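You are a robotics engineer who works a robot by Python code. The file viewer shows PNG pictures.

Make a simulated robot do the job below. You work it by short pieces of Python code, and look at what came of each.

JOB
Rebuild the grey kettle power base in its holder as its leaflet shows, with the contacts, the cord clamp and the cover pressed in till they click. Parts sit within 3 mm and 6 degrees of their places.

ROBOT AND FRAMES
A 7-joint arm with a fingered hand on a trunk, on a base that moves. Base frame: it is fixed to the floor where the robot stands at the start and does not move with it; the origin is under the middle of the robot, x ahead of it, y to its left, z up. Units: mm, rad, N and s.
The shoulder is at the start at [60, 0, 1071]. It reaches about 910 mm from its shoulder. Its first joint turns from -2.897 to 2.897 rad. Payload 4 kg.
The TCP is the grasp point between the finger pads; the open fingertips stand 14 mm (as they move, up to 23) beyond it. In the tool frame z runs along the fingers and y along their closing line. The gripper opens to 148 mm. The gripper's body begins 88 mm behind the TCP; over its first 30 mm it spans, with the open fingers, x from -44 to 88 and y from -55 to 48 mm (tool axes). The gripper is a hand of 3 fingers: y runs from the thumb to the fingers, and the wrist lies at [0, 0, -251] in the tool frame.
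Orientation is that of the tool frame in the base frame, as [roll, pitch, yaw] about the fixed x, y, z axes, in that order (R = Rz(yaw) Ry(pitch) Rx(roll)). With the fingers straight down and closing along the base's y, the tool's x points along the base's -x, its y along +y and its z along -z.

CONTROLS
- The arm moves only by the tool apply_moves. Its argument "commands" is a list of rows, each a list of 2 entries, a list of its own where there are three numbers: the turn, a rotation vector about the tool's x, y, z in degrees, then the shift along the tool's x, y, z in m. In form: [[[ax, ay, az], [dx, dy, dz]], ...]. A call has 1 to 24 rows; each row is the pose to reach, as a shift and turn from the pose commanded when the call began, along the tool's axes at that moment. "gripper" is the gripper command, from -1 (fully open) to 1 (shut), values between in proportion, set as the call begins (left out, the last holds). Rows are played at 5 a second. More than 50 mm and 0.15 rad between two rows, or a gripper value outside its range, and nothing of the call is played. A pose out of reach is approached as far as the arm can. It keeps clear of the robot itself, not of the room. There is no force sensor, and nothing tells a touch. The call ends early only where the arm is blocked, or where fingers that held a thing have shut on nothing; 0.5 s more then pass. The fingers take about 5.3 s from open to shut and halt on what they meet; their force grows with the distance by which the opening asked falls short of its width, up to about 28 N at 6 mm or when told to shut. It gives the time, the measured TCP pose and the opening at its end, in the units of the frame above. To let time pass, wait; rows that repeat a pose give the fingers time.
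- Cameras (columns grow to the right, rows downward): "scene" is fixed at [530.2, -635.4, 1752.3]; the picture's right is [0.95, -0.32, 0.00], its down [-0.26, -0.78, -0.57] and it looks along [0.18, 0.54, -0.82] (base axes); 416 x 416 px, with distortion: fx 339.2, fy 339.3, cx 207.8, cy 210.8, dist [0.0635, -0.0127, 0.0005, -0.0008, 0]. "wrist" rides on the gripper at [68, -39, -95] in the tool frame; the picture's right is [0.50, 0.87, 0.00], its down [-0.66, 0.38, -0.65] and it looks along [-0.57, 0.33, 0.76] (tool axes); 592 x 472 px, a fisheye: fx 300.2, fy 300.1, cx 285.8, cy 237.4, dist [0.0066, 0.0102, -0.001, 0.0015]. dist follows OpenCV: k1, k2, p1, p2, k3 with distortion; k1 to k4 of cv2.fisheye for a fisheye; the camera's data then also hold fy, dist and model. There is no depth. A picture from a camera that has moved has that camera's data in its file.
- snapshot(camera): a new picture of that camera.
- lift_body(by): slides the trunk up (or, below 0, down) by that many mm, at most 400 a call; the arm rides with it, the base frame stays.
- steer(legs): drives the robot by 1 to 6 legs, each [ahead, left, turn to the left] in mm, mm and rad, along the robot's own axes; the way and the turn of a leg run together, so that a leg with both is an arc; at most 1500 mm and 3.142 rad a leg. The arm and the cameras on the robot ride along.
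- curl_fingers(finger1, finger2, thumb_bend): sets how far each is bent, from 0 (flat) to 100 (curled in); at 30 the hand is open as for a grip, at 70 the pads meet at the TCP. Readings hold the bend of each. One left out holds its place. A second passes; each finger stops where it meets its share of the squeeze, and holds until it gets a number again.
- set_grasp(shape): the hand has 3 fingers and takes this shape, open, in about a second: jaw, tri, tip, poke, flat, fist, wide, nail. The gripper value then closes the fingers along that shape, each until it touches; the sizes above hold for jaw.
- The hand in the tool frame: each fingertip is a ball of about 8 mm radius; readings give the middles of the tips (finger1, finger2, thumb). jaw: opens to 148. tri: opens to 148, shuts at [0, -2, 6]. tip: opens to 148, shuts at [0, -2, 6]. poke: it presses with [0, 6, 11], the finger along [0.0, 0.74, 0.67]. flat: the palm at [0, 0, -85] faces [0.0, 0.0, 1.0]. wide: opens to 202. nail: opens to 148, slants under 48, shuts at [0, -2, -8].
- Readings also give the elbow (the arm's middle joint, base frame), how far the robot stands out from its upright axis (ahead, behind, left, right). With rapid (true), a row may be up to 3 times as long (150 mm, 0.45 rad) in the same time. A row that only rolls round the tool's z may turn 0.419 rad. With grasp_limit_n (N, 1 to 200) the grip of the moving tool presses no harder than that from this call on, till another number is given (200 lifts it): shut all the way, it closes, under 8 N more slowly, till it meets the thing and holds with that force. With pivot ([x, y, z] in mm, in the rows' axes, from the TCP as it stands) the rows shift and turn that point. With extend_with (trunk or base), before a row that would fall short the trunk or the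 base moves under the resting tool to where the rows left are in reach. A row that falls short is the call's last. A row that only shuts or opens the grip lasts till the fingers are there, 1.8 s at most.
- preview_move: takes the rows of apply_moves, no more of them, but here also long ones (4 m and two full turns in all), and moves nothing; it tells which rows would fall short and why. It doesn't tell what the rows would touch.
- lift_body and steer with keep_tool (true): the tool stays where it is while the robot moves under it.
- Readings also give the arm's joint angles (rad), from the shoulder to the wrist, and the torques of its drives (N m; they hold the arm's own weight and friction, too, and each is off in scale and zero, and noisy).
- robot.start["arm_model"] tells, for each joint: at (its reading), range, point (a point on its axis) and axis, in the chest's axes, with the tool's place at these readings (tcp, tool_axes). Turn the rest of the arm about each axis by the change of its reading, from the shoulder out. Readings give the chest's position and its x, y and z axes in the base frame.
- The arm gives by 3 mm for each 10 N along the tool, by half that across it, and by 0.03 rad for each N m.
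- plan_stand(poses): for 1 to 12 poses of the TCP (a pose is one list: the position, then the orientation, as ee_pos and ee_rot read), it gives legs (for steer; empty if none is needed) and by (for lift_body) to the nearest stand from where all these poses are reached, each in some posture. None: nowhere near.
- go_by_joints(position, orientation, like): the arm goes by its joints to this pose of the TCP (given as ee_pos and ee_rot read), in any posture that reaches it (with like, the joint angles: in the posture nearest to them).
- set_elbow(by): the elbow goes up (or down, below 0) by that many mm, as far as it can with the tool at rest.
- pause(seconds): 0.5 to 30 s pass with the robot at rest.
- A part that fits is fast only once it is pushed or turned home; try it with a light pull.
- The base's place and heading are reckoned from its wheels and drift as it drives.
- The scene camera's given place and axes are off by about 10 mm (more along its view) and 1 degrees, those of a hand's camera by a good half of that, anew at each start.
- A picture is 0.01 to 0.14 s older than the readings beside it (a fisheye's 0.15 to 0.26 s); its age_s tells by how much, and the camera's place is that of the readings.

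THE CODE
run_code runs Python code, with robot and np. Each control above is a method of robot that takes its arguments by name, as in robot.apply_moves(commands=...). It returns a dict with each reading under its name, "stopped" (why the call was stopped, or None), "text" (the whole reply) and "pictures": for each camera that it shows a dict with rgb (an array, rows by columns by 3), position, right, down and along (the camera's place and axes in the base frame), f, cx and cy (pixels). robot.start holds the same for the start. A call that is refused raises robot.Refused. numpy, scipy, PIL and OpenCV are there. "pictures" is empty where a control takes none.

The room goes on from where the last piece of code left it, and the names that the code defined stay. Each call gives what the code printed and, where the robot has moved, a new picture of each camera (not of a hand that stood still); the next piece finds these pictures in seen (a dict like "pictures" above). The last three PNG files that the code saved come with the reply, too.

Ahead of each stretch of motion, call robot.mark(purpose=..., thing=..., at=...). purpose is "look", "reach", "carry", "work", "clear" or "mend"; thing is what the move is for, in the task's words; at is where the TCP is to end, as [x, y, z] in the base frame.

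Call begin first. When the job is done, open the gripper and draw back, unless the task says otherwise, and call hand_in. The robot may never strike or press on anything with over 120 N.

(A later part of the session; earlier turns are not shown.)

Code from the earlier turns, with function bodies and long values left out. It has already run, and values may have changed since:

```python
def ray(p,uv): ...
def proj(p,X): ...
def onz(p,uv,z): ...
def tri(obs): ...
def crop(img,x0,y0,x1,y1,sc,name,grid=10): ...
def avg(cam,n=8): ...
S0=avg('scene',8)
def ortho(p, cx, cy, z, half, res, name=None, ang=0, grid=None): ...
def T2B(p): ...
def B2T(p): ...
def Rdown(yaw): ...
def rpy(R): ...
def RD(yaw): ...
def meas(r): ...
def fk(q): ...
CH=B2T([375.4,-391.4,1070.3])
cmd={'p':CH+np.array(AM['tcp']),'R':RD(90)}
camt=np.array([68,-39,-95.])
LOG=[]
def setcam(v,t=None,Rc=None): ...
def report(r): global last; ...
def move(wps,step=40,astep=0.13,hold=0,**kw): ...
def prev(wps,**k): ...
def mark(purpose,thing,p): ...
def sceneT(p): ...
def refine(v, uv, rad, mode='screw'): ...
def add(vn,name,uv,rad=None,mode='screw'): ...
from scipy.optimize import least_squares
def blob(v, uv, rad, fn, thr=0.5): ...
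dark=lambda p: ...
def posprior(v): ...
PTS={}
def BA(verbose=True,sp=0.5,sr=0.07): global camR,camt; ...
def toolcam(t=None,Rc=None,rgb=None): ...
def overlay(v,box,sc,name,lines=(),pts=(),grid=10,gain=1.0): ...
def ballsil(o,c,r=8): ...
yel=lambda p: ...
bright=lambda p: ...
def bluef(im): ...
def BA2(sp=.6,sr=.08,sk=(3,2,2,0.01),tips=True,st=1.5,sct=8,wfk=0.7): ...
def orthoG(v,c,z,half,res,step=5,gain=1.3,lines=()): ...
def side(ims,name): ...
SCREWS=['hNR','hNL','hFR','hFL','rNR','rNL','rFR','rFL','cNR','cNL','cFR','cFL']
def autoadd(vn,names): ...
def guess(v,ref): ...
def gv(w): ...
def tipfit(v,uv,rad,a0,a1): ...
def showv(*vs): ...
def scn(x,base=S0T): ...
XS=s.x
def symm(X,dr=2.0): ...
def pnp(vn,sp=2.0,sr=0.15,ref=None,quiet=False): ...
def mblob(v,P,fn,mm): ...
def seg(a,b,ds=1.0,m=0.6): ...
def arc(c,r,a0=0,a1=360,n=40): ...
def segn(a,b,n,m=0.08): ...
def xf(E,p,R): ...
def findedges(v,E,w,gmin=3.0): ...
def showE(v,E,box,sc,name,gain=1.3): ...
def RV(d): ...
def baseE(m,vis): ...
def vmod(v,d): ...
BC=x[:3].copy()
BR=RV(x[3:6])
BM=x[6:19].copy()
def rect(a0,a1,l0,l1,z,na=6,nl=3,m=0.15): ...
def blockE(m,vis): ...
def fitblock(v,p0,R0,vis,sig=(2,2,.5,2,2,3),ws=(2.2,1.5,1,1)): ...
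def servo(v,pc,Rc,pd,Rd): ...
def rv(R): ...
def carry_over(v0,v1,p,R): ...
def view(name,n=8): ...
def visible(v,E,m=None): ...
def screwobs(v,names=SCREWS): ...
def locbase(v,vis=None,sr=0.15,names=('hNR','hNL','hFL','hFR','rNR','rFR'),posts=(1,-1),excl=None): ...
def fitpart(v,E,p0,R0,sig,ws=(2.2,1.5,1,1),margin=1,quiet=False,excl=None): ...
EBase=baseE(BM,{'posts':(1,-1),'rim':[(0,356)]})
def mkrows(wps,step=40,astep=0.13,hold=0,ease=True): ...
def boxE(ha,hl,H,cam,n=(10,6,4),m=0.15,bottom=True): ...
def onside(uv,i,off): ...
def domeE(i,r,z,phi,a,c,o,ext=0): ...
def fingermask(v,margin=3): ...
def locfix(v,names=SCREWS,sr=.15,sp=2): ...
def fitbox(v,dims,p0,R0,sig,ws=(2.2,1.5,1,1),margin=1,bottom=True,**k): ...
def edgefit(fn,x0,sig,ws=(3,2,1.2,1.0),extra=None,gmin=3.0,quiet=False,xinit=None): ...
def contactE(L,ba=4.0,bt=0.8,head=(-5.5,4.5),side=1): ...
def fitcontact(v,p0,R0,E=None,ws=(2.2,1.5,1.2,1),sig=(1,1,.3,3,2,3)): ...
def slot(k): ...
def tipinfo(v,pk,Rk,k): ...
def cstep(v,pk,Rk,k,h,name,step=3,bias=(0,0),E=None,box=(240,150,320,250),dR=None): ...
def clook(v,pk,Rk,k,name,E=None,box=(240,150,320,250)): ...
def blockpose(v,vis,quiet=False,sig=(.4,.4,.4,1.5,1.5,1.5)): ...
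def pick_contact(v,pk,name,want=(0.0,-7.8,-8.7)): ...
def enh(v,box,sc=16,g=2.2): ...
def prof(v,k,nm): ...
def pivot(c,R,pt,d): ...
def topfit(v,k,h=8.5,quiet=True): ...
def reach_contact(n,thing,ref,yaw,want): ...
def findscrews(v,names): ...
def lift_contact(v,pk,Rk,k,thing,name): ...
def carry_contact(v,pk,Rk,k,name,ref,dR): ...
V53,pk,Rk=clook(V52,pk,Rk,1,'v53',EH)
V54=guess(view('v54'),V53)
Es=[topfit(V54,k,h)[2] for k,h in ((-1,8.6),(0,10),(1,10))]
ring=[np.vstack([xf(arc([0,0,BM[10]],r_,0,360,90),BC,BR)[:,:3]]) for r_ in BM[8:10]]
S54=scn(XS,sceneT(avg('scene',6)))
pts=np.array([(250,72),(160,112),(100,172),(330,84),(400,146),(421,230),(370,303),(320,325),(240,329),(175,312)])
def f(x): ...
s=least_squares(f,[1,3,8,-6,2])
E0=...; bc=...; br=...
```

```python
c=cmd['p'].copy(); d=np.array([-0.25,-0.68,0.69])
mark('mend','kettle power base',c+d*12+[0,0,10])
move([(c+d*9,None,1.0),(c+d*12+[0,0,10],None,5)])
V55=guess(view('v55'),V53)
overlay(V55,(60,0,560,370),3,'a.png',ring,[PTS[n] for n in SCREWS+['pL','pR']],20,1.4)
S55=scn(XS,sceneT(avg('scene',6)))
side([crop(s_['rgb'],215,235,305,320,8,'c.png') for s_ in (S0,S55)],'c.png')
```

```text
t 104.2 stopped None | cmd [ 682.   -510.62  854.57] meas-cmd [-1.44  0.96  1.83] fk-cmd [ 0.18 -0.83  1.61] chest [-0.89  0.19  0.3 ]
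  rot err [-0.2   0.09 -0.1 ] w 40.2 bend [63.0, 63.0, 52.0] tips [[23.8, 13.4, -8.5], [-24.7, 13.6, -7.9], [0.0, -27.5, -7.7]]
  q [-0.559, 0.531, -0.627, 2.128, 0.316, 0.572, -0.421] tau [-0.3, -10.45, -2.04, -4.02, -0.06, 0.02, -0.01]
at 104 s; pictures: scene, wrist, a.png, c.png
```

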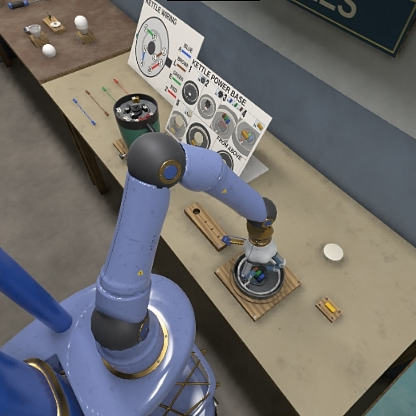

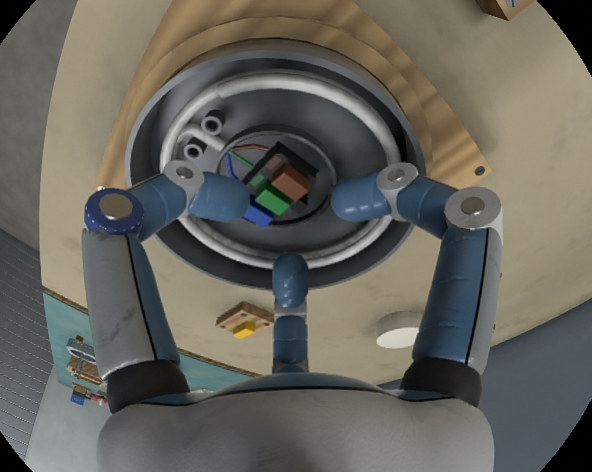

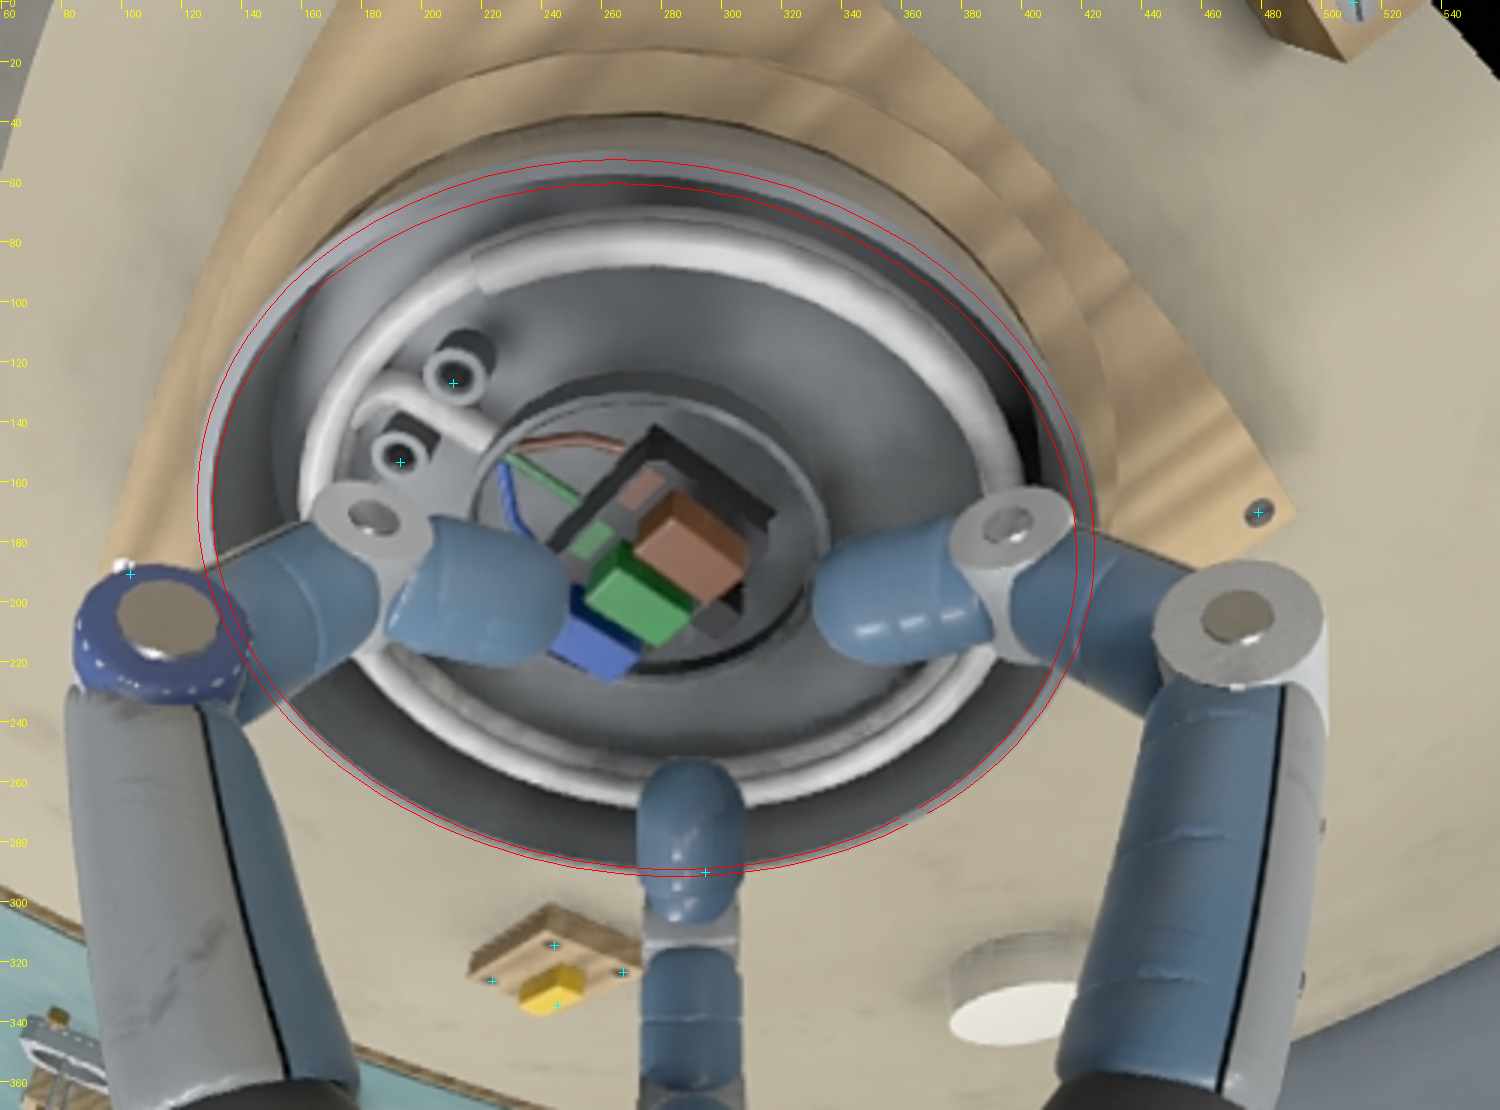

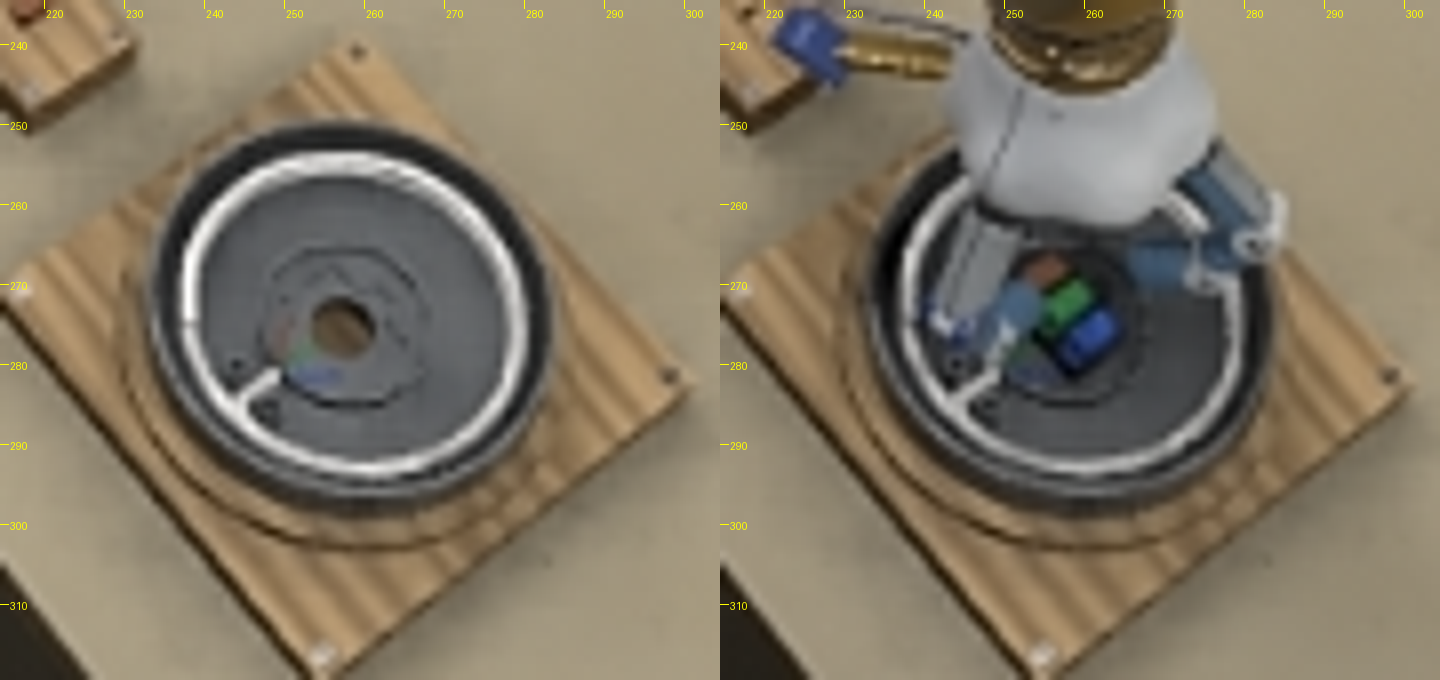

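```python
w=dict(V55)
ob=[(PTS[n],refine(w,refine(w,proj(w,PTS[n]),r_*1.3),r_)) for n,r_ in (('hFL',5),('cFL',2.3),('cNR',2.3))]
s=least_squares(lambda x:np.r_[np.concatenate([(proj(vmod(w,x),P)-u)/.4 for P,u in ob]),x[:3]/.7,x[3:]/.08],np.zeros(6)); w=vmod(w,s.x); print(s.x)
bc,br,E0=fitpart(w,EBase,BC+[0,.7,0],BR,(2,2,2,2,2,3),ws=(2.5,1.5,1,1),margin=5); print('base',bc-BC,rv(br@BR.T))
locbase.__defaults__=(None,0.25,(),(1,-1),None)
guess(V55,V53); locbase(V55)
KB2,KR2=blockpose(V55,{'e':'l','slots':(),'marks':(0,1)},sig=(.5,.5,.05,.2,.2,1.5)); KB=KB2; KR=RV([0,0,rv(KR2)[2]])
Es=[topfit(V55,k,h)[2] for k,h in ((-1,8.6),(0,10),(1,10))]
showE(V55,np.vstack(Es),(220,120,340,240),9,'a.png',1.6);
```

```text
[ 1.27 -0.08 -1.5   0.09 -0.01  0.07]
edges 156 / 170 med res px 0.102 
  x [ 0.72  0.42 -1.09  0.1   0.07 -0.5 ] 
  sd [0.03 0.05 0.07 0.06 0.07 0.09]
base [ 0.72  1.12 -1.09] [ 0.1   0.07 -0.5 ]
hand [ 682.35 -512.6   854.44] p-cmd [ 0.35 -1.98 -0.13] p-fk [ 0.66 -1.69 -1.81] rot-cmd [-0.34 -0.16  0.12] {}
  block-pocket [0.22 0.17 8.4 ] rot [-0.02 -0.01  0.21]
  contact -1 [0.04 0.01 8.68] [ 0.21 -0.   -0.51]
  contact 0 [0.25 0.16 9.73] [-0.53  0.18 -0.8 ]
  contact 1 [ 0.26  0.14 10.37] [-0.    0.18 -3.  ]
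at 104 s; pictures: a.png
```

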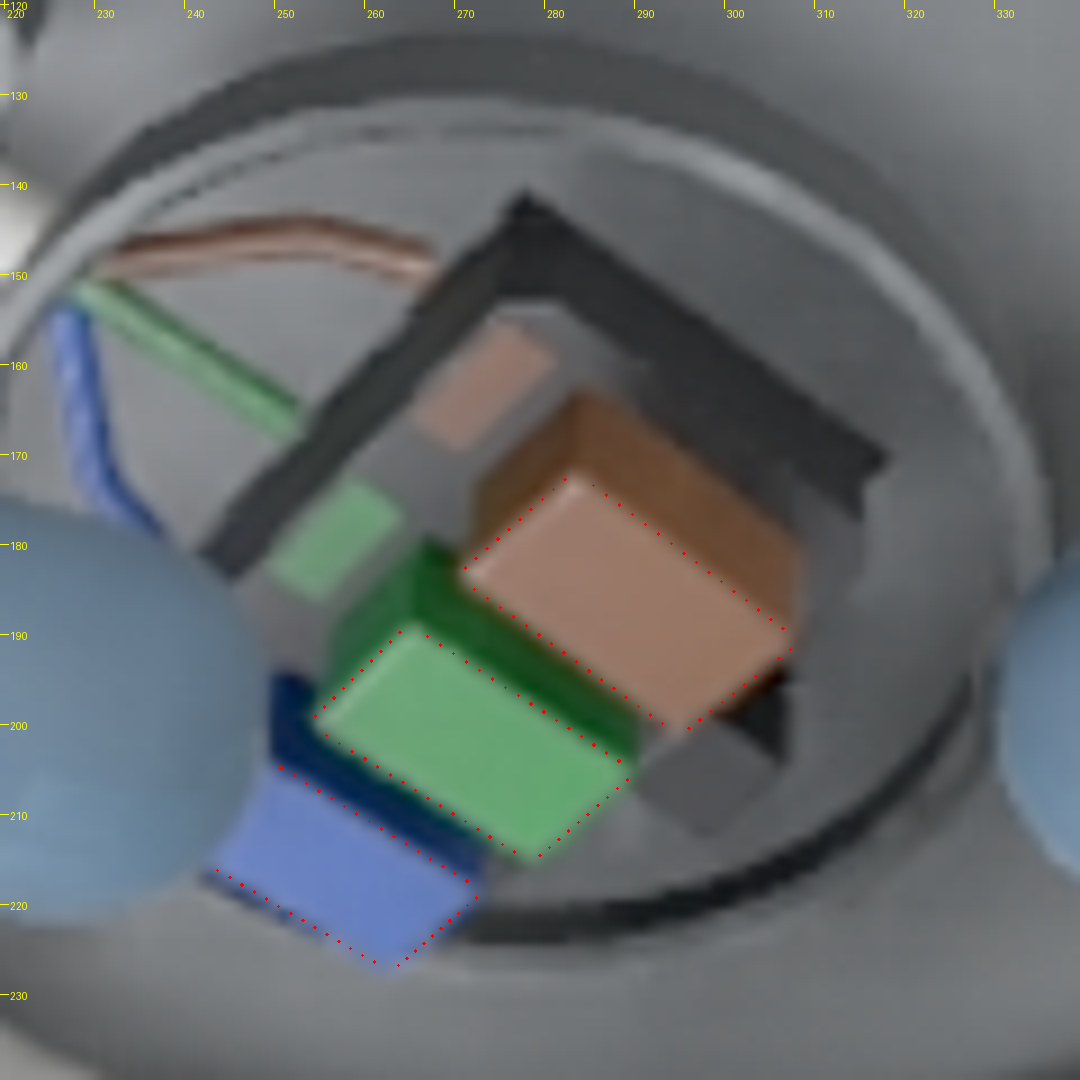

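```python
TT=np.array([0,-10.0,0.0]); OFF=np.array([0.4,-1.9,0.0])
def presspos(k,h): return slot(k)+[0,0,h]-RD(0)@TT-OFF
mark('work','brown contact',presspos(1,8.5))
move([(presspos(1,19),RD(0),3),(presspos(1,14),None,2.5)],astep=0.05,gripper=1)
V56=guess(view('v56'),V55); locbase(V56)
t56=toolcam(rgb=V56['rgb'])
def fn(x): return [(t56,np.vstack([domeE(2,x[0],x[1],x[2],9.4,9.5,camt,6)]))]
x=edgefit(fn,[10.5,-7.5,20],[2,2,10],ws=(4,3,2,1.5))
showE(t56,fn(x)[0][1],(200,150,360,290),7,'a.png',1.6);
```

```text
t 106.4 stopped None | cmd [ 685.27 -503.72  848.09] meas-cmd [-0.43  0.02 -0.29] fk-cmd [-0.17 -0.79  1.34] chest [-0.89  0.19  0.3 ]
  rot err [-0.06  0.09  0.09] w 0.0 bend [74.0, 75.0, 64.0] tips [[7.0, 3.4, -6.4], [-5.1, 4.3, -6.9], [-0.6, -8.2, -6.4]]
  q [-0.421, 0.539, -0.545, 2.098, 0.468, 0.625, -0.449] tau [0.11, -11.39, -1.58, -3.87, -0.03, 0.11, -0.03]
hand [ 685.21 -505.39  847.64] p-cmd [-0.06 -1.67 -0.45] p-fk [ 0.19 -1.12 -1.3 ] rot-cmd [-0.3  -0.12  0.28] {}
edges 40 / 40 med res px 0.387 
  x [ 9.09 -5.92 18.06] 
  sd [0.08 0.1  1.92]
at 106 s; pictures: scene, wrist, a.png
```

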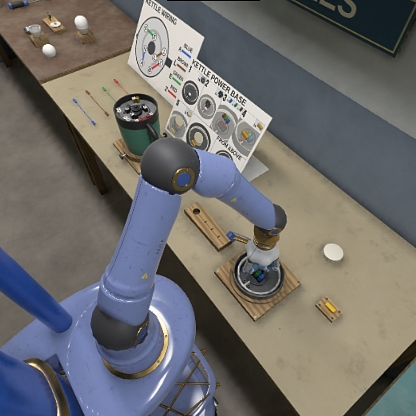

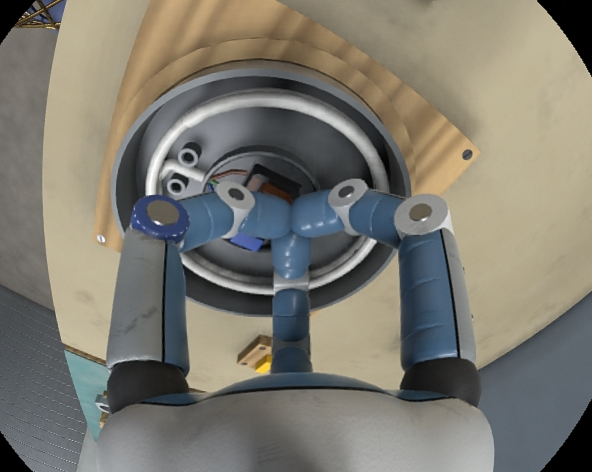

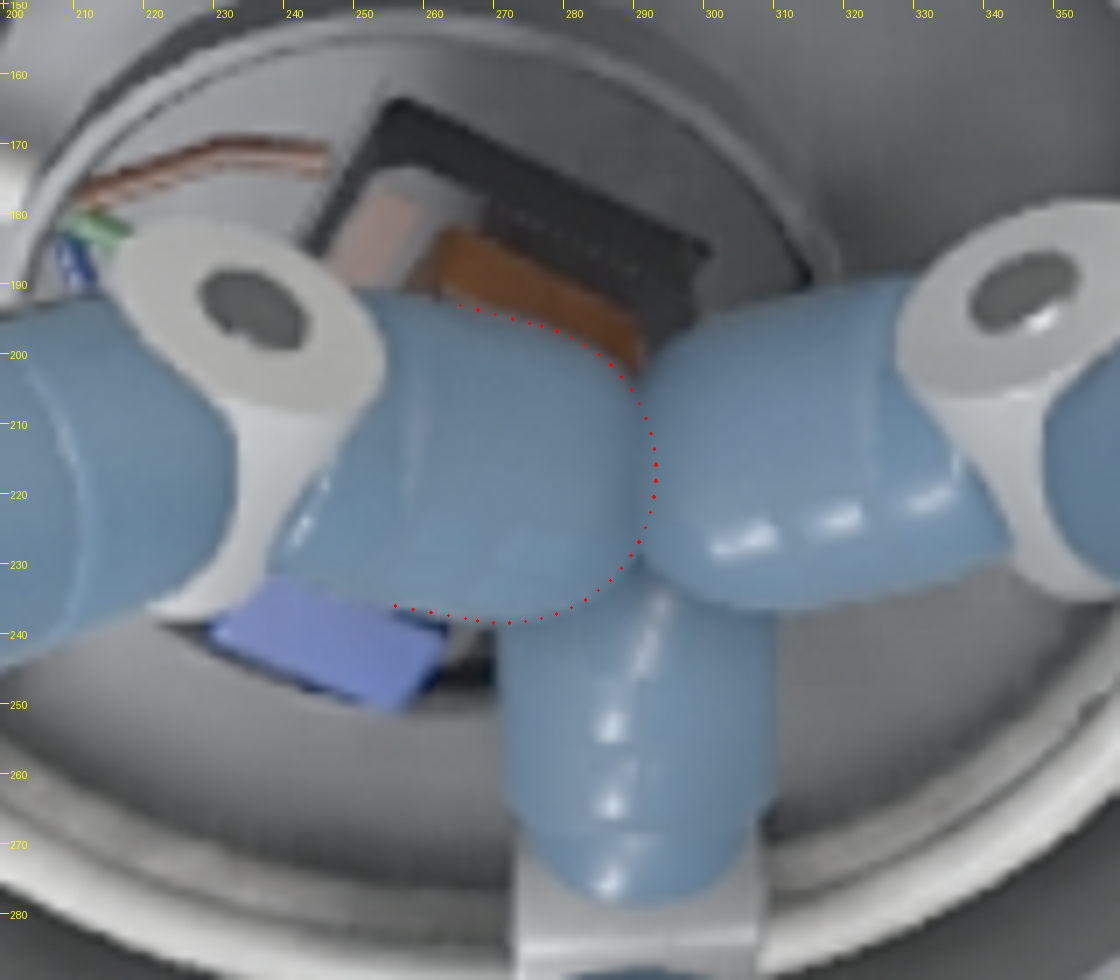

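```python
import inspect
print(cmd)
print([presspos(k,h) for k,h in [(1,10.4),(0,9.7),(-1,8.7)]])
print(KB,KR,[slot(k) for k in (1,0,-1)])
```

```text
{'p': array([ 685.27, -503.72,  848.09]), 'R': array([[ 0.,  1., -0.],
       [ 1.,  0., -0.],
       [ 0.,  0., -1.]])}
[array([ 685.27, -503.72,  844.49]), array([ 685.32, -517.33,  843.79]), array([ 685.37, -530.94,  842.79])]
[ 675.72 -519.23  834.09] [[ 1. -0.  0.]
 [ 0.  1.  0.]
 [ 0.  0.  1.]] [array([ 675.67, -505.62,  834.09]), array([ 675.72, -519.23,  834.09]), array([ 675.77, -532.84,  834.09])]
at 106 s; pictures: none, as the robot has not moved
```

```python
mark('work','brown contact',presspos(1,5.5))
r=move([(presspos(1,5.5),None,2.5)],hold=1)
V57=guess(view('V57'),V56); locbase(V57)
for k in (1,0,-1):
    try: topfit(V57,k,9)
    except Exception as e: print(e)
crop(V57['rgb'],180,130,400,330,4,'c1')
```

```text
t 107.9 stopped None | cmd [ 685.27 -503.72  839.59] meas-cmd [-0.37  0.21  4.31] fk-cmd [ 1.2  -0.89  4.05] chest [-1.39  0.25  0.4 ]
  rot err [-0.06  0.09 -0.03] w 0.0 bend [74.0, 75.0, 64.0] tips [[6.7, 2.3, -7.9], [-5.1, 4.3, -6.9], [0.1, -8.9, -7.8]]
  q [-0.408, 0.553, -0.531, 2.096, 0.48, 0.611, -0.457] tau [0.24, -8.75, -1.18, -2.36, -0.1, -0.15, -0.01]
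hand [ 685.25 -505.59  841.82] p-cmd [-0.02 -1.87  2.23] p-fk [-0.75 -1.31 -1.9 ] rot-cmd [-0.29 -0.13  0.2 ] {}
OpenCV(4.12.0) /io/opencv/modules/imgproc/src/imgwarp.cpp:1703: error: (-215:Assertion failed) !_map1.empty() in function 'remap'

  contact 0 [-0.   -0.01  9.86] [-0.   -0.03 -0.51]
  contact -1 [0.28 0.03 8.91] [ 0.65  0.24 -0.72]
Traceback (most recent call last):
  File "code95", line 7, in <module>
    crop(V57['rgb'],180,130,400,330,4,'c1')
    ~~~~^^^^^^^^^^^^^^^^^^^^^^^^^^^^^^^^^^^
  File "code2", line 43, in crop
    im.save(name); return im
    ~~~~~~~^^^^^^
ValueError: unknown file extension:
at 108 s; pictures: scene, wrist
```

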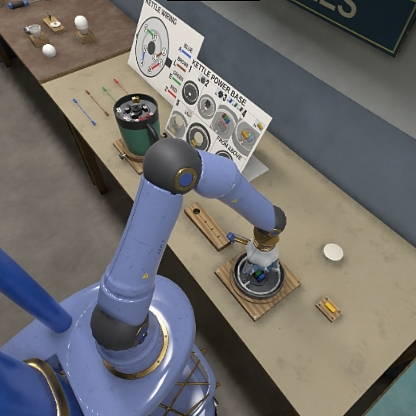

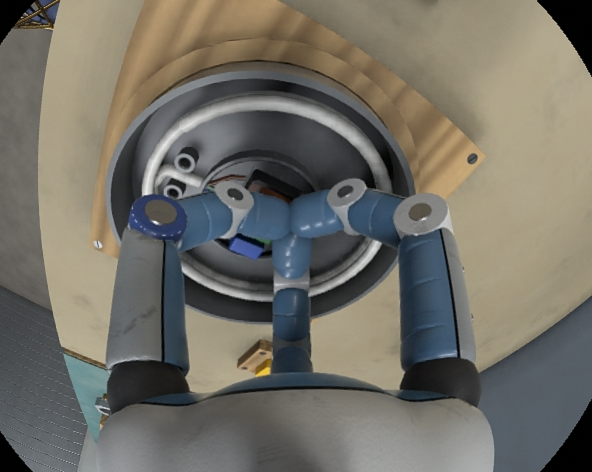

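```python
for c,R,r in LOG[-5:]:
    p,_=meas(r); pf,_=fk(r['joint angles'])
    print(c,p-c,pf+CH-c,r['joint torques'],r['fingertips'],r['bend'])
from PIL import Image
a=crop(V56['rgb'],190,140,370,290,5,'c1.png'); b=crop(V57['rgb'],190,140,370,290,5,'c2.png')
print(V56['p'],V57['p'])
```

```text
[ 685.   -502.46  836.29] [-1.31  0.4   0.61] [-0.17 -0.65  1.77] [0.44, -10.92, -1.56, -3.74, 0.03, -0.06, -0.04] [[7.8, 4.7, -8.1], [-8.3, 5.5, -8.0], [-0.7, -21.6, -8.8]] [74.0, 74.0, 55.0]
[ 685.   -502.46  836.29] [-2.85 -2.36  3.01] [ 0.34 -2.43  2.42] [-1.43, -11.7, 0.63, -4.06, 0.53, -0.11, -0.06] [[21.1, 11.8, -9.9], [-24.7, 13.6, -7.9], [0.0, -27.5, -7.7]] [66.0, 64.0, 52.0]
[ 682.   -510.62  854.57] [-1.44  0.96  1.83] [ 0.18 -0.83  1.61] [-0.3, -10.45, -2.04, -4.02, -0.06, 0.02, -0.01] [[23.8, 13.4, -8.5], [-24.7, 13.6, -7.9], [0.0, -27.5, -7.7]] [63.0, 63.0, 52.0]
[ 685.27 -503.72  848.09] [-0.43  0.02 -0.29] [-0.17 -0.79  1.34] [0.11, -11.39, -1.58, -3.87, -0.03, 0.11, -0.03] [[7.0, 3.4, -6.4], [-5.1, 4.3, -6.9], [-0.6, -8.2, -6.4]] [74.0, 75.0, 64.0]
[ 685.27 -503.72  839.59] [-0.37  0.21  4.31] [ 1.2  -0.89  4.05] [0.24, -8.75, -1.18, -2.36, -0.1, -0.15, -0.01] [[6.7, 2.3, -7.9], [-5.1, 4.3, -6.9], [0.1, -8.9, -7.8]] [74.0, 75.0, 64.0]
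[ 685.21 -505.39  847.64] [ 685.25 -505.59  841.82]
at 108 s; pictures: c1.png, c2.png
```

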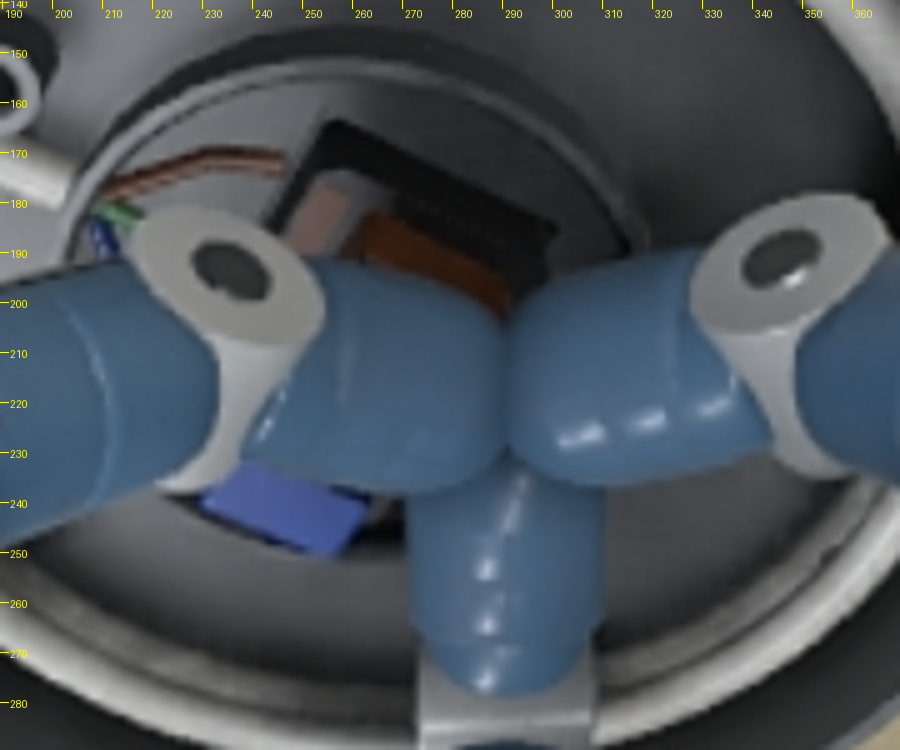

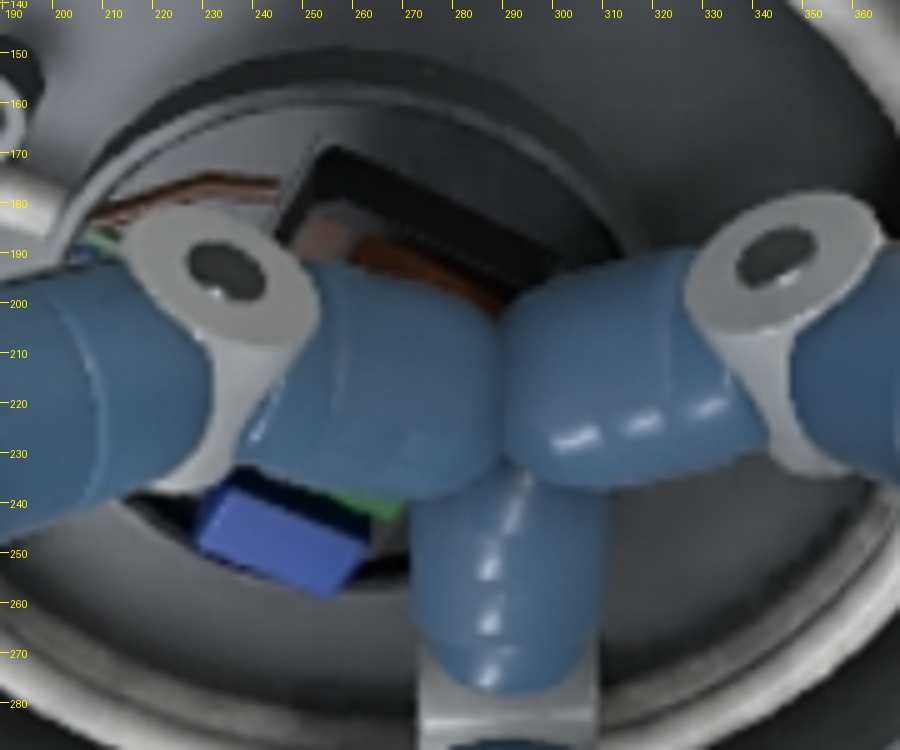

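```python
from PIL import ImageDraw
def pts_show(v,P,box,sc,name,gain=1.0,cols=None):
    x0,y0,x1,y1=box
    im=Image.fromarray(np.clip(v['rgb'][y0:y1,x0:x1].astype(float)*gain,0,255).astype(np.uint8)).resize(((x1-x0)*sc,(y1-y0)*sc),Image.BICUBIC)
    d=ImageDraw.Draw(im)
    for i,u in enumerate(proj(v,np.array(P,float))):
        x,y=(u[0]-x0+.5)*sc,(u[1]-y0+.5)*sc
        d.ellipse([x-2,y-2,x+2,y+2],fill=(cols[i] if cols else 'red'))
    im.save(name); return im
P=[slot(1)+[s*7.8,4.6,g] for g in (0,2) for s in (-1,-.5,0,.5,1)]
for v,n in ((V56,'c1.png'),(V57,'c2.png')):
    pts_show(v,P,(235,155,310,210),12,n,2.2,['lime']*5+['red']*5)
```

```text
at 108 s; pictures: c1.png, c2.png
```

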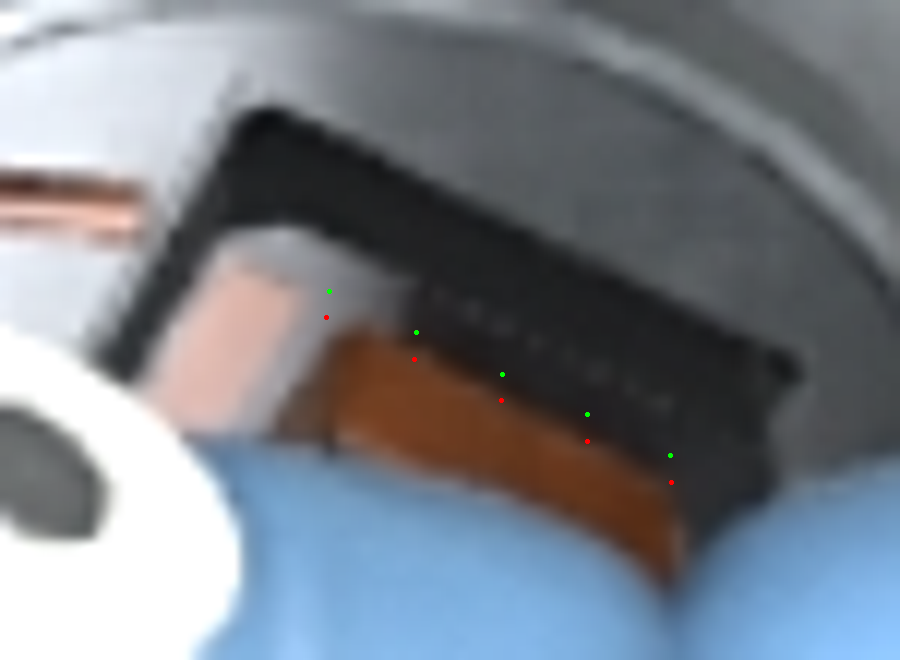

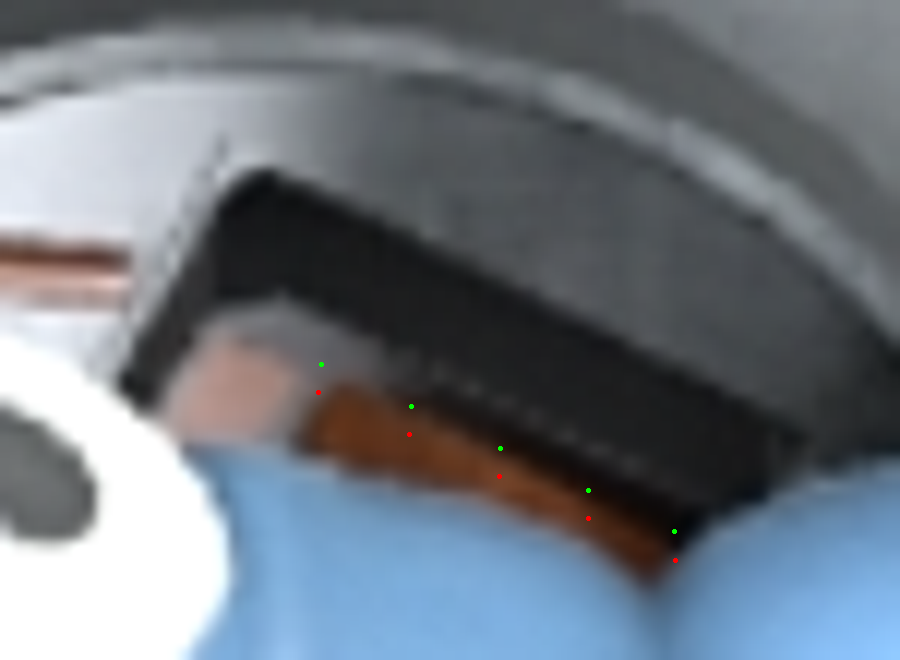

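```python
mark('work','brown contact',presspos(1,1.5))
r=move([(presspos(1,1.5),None,2.0)],hold=1)
V58=guess(view('V58'),V57); locbase(V58)
pts_show(V58,P,(235,155,310,210),12,'c1.png',2.2,['lime']*5+['red']*5)
```

```text
t 109.0 stopped None | cmd [ 685.27 -503.72  835.59] meas-cmd [ 0.56 -0.83  6.91] fk-cmd [ 1.91 -1.61  6.33] chest [-0.83  1.96 -0.4 ]
  rot err [-0.06  0.09 -0.03] w 0.0 bend [74.0, 75.0, 64.0] tips [[6.7, 2.3, -7.9], [-4.7, 3.1, -7.7], [0.4, -6.9, -9.2]]
  q [-0.405, 0.559, -0.529, 2.093, 0.482, 0.609, -0.461] tau [0.12, -6.17, -0.43, -1.13, -0.06, -0.2, 0.0]
hand [ 685.99 -506.33  840.92] p-cmd [ 0.72 -2.61  5.33] p-fk [-0.78 -1.24 -1.18] rot-cmd [-0.3  -0.17  0.18] {}
at 109 s; pictures: scene, wrist, c1.png
```

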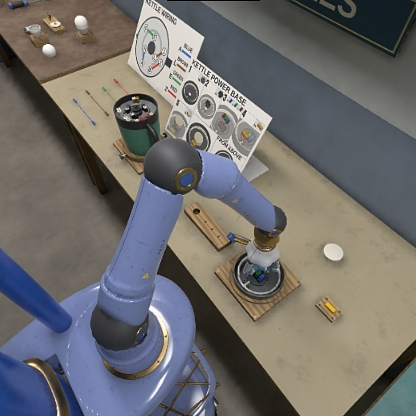

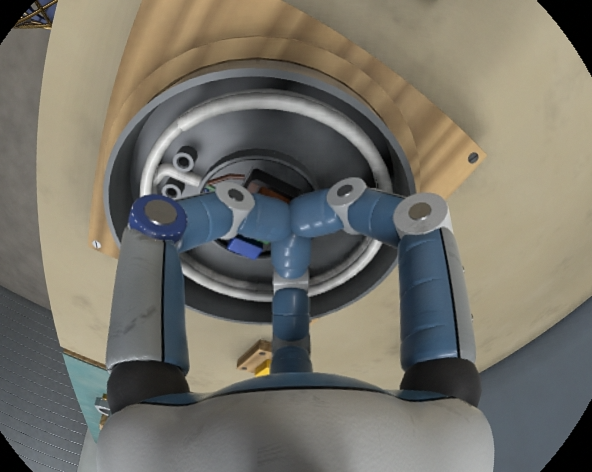

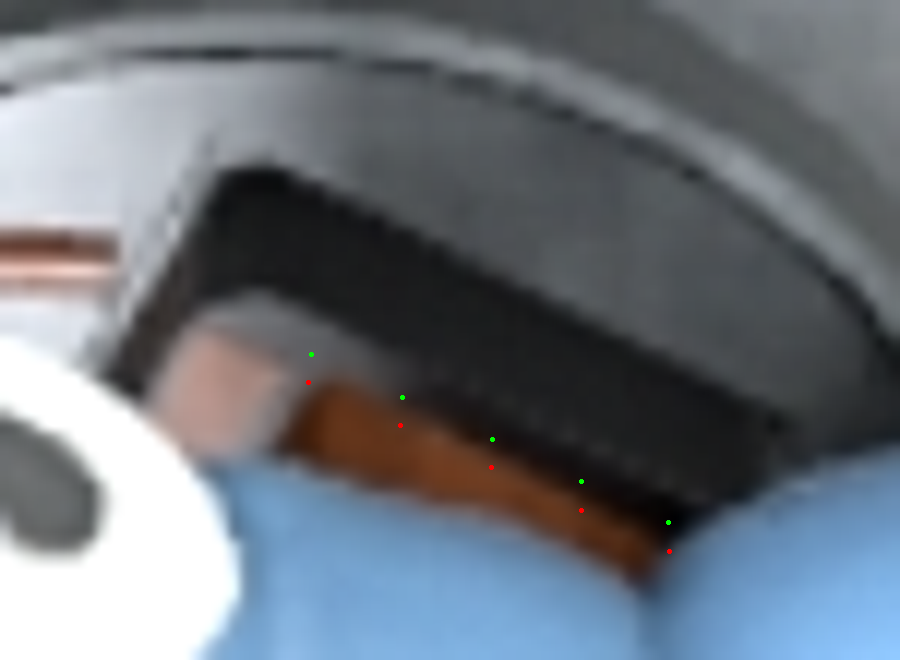

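```python
mark('work','green contact',presspos(0,1.5))
r=move([(presspos(1,13.5),None,8),(presspos(0,14),None,10)])
V59=guess(view('V59'),V56); locbase(V59)
P=[slot(1)+[s*7.8,4.6,g] for g in (0,2,8.4,10.4) for s in (-1,-.5,0,.5,1)]
pts_show(V59,P,(220,135,310,210),10,'c1.png',2.0,(['lime']*5+['red']*5)*2)
for k in (1,0,-1):
    try: topfit(V59,k,9)
    except Exception as e: print(k,'hidden')
```

```text
t 110.9 stopped None | cmd [ 685.32 -517.33  848.09] meas-cmd [-1.25  0.09  1.31] fk-cmd [0.56 0.03 1.01] chest [-0.71  2.97 -0.3 ]
  rot err [-0.06  0.21  0.09] w 0.0 bend [74.0, 75.0, 64.0] tips [[8.2, 3.5, -6.4], [-4.8, 4.5, -6.4], [-0.5, -8.6, -7.9]]
  q [-0.382, 0.541, -0.538, 2.093, 0.464, 0.625, -0.478] tau [0.01, -11.14, -1.81, -3.83, -0.05, 0.0, 0.0]
hand [ 685.64 -518.81  847.59] p-cmd [ 0.33 -1.48 -0.5 ] p-fk [ 0.3  -1.53 -1.6 ] rot-cmd [-0.27 -0.15  0.29] {}
  contact 1 [0.11 0.03 9.63] [-0.43  0.38 -2.62]
  contact 0 [-0.   -0.01  9.68] [ 0.   -0.02 -0.46]
-1 hidden
at 111 s; pictures: scene, wrist, c1.png
```

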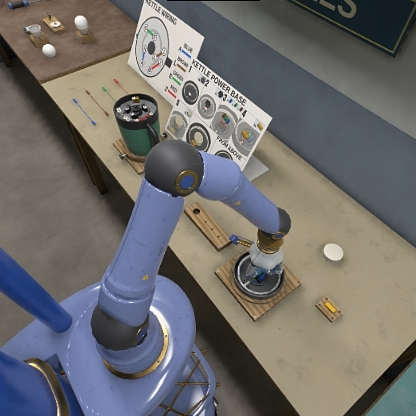

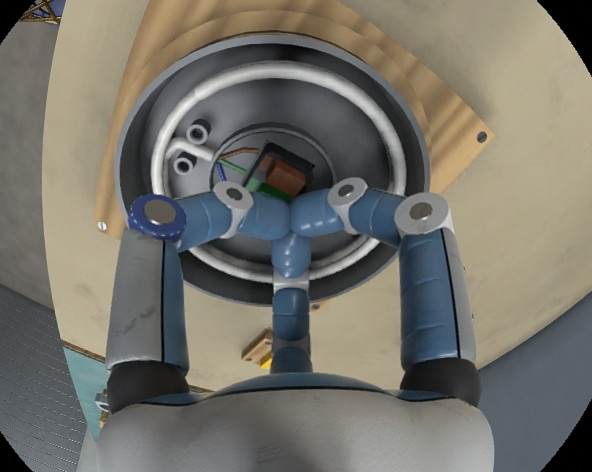

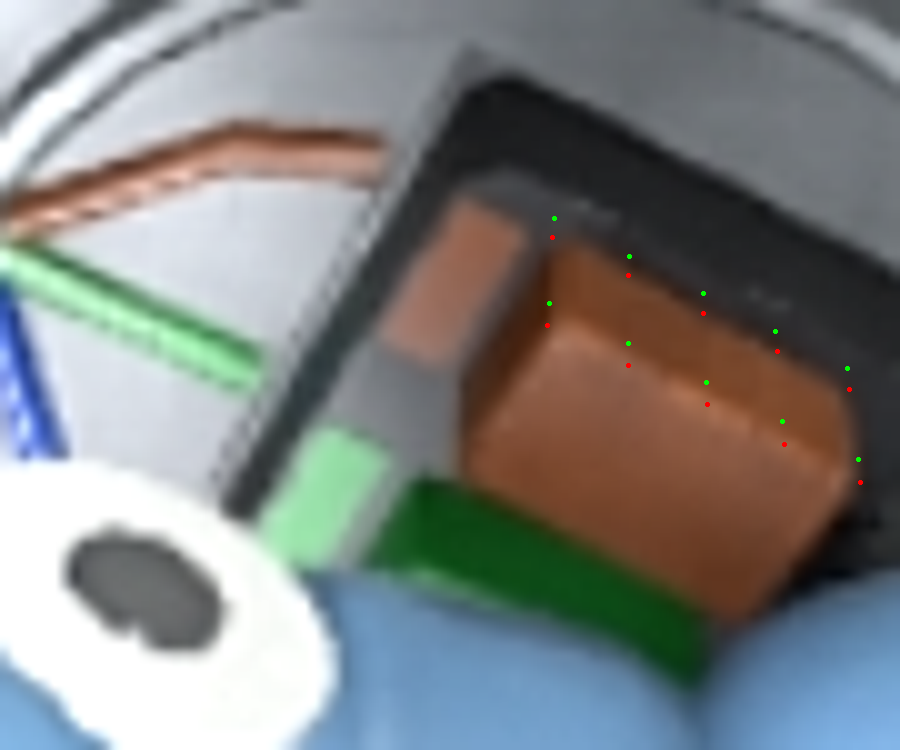

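```python
r=move([(presspos(0,0.5),None,3.0)],hold=1)
V60=guess(view('V60'),V58); locbase(V60)
P=[slot(k)+[s*7.8,4.6,g] for k in (1,0) for g in (0,2,8.4,10.4) for s in (-1,-.5,0,.5,1)]
pts_show(V59,P,(220,135,310,210),10,'c1.png',2.0,(['lime']*5+['red']*5)*4)
pts_show(V60,P,(220,135,310,210),10,'c2.png',2.0,(['lime']*5+['red']*5)*4)
for k in (1,0,-1):
    try: topfit(V60,k,9)
    except Exception as e: print(k,'hidden')
```

```text
t 112.6 stopped None | cmd [ 685.32 -517.33  834.59] meas-cmd [-0.27  0.51  6.61] fk-cmd [ 1.46 -0.68  5.98] chest [-2.09  1.32  0.9 ]
  rot err [0.06 0.09 0.09] w 0.6 bend [75.0, 76.0, 64.0] tips [[7.7, 3.4, -9.0], [-6.1, 3.4, -9.2], [0.0, -6.2, -9.3]]
  q [-0.38, 0.567, -0.541, 2.091, 0.503, 0.613, -0.513] tau [0.21, -6.22, -0.42, -0.74, -0.04, -0.19, 0.01]
hand [ 686.27 -519.3   840.13] p-cmd [ 0.95 -1.97  5.54] p-fk [ 0.01 -1.64 -0.63] rot-cmd [-0.16 -0.19  0.31] {}
  contact 1 [ 0.3   0.2  10.07] [-0.11 -0.09 -1.88]
0 hidden
  contact -1 [0.02 0.01 9.47] [-0.01 -0.04 -0.08]
at 113 s; pictures: scene, wrist, c1.png, c2.png
```

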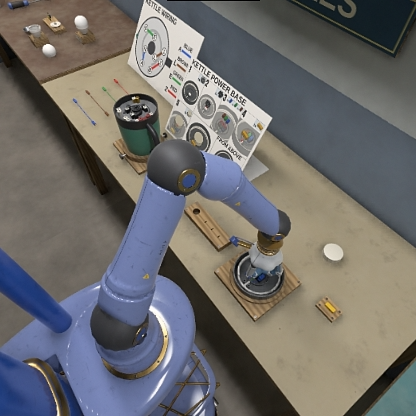

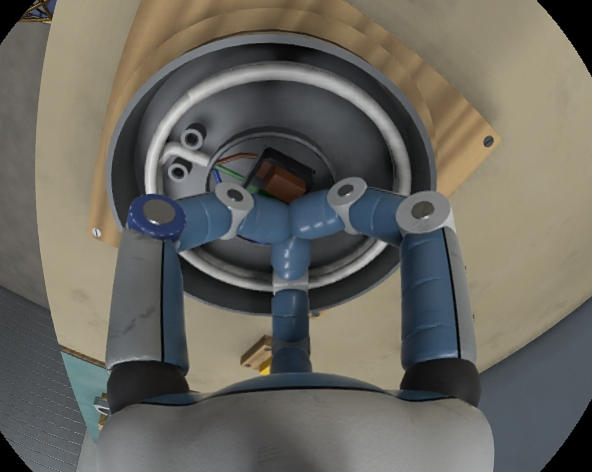

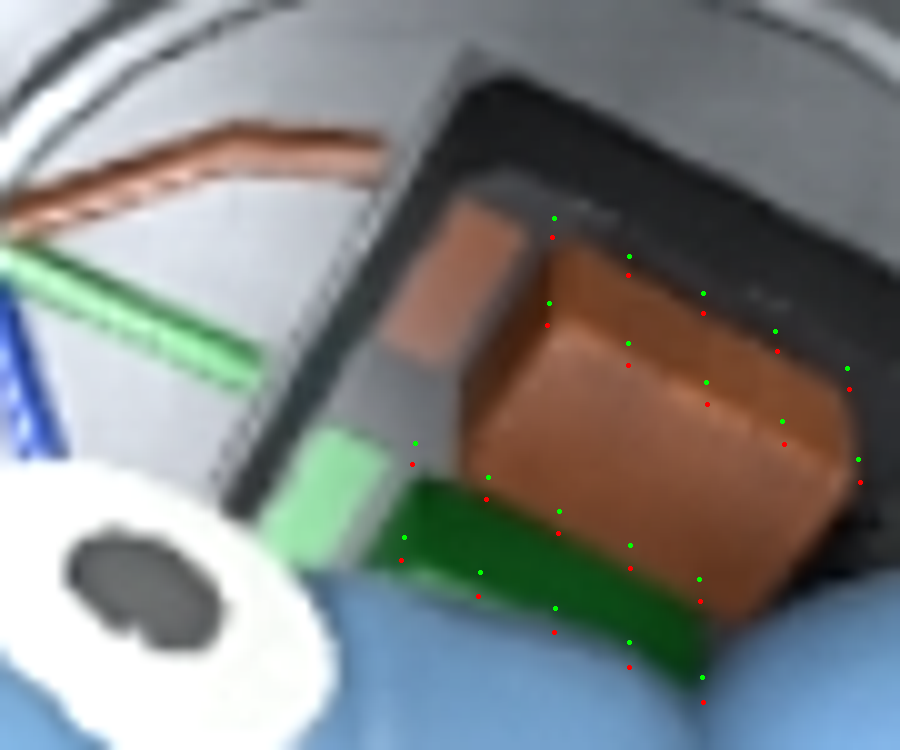

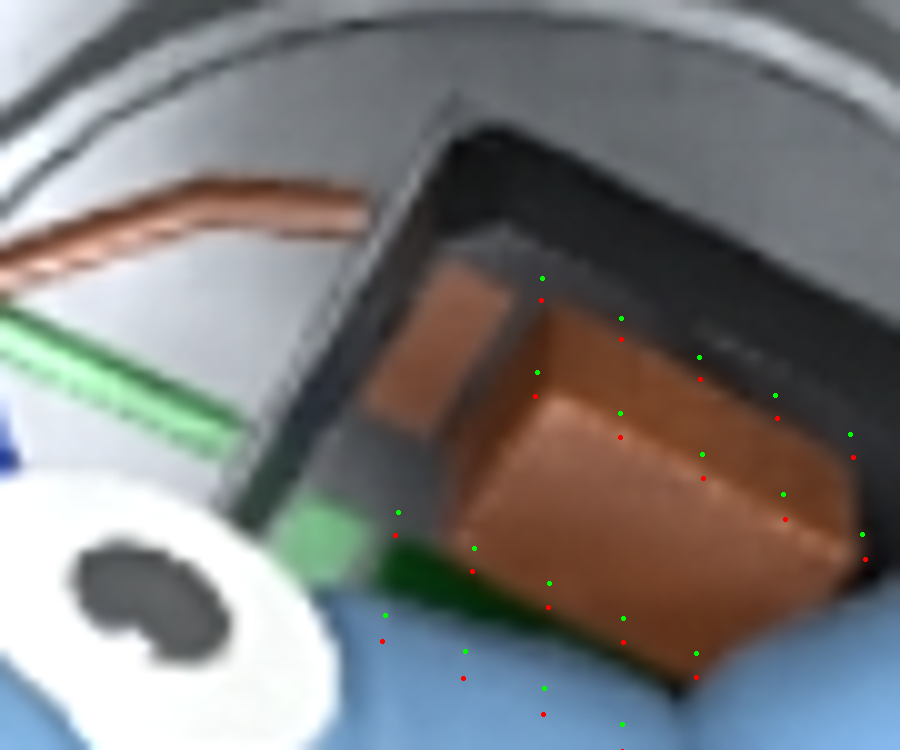

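```python
mark('work','blue contact',presspos(-1,0.5))
r=move([(presspos(0,13.5),None,8),(presspos(-1,14),None,10)])
V61=guess(view('V61'),V59); locbase(V61)
P=[slot(k)+[s*7.8,4.6,g] for k in (1,0,-1) for g in (0,2,8.4,10.4) for s in (-1,0,1)]
pts_show(V61,P,(225,115,325,205),9,'c1.png',2.0,(['lime']*3+['red']*3)*6)
for k in (1,0,-1):
    try: topfit(V61,k,9)
    except Exception as e: print(k,'hidden')
```

```text
t 114.5 stopped None | cmd [ 685.37 -530.94  848.09] meas-cmd [-0.45 -1.    0.31] fk-cmd [ 1.14 -0.18  0.37] chest [-0.95  0.63  0.5 ]
  rot err [-0.06  0.09  0.09] w 0.0 bend [74.0, 75.0, 64.0] tips [[7.3, 2.9, -6.8], [-4.7, 4.3, -7.0], [0.1, -7.2, -8.5]]
  q [-0.358, 0.55, -0.553, 2.087, 0.482, 0.63, -0.529] tau [-0.03, -11.03, -1.97, -3.95, -0.12, 0.14, 0.04]
hand [ 685.63 -533.3   847.32] p-cmd [ 0.26 -2.36 -0.77] p-fk [-0.4  -1.93 -1.13] rot-cmd [-0.31 -0.16  0.34] {}
  contact 1 [ 0.07 -0.31  9.54] [ 0.45  0.59 -2.81]
  contact 0 [ 0.05 -0.01  9.64] [-0.33  0.32 -0.51]
  contact -1 [0.22 0.12 9.61] [-0.01 -0.02 -0.96]
at 114 s; pictures: scene, wrist, c1.png
```

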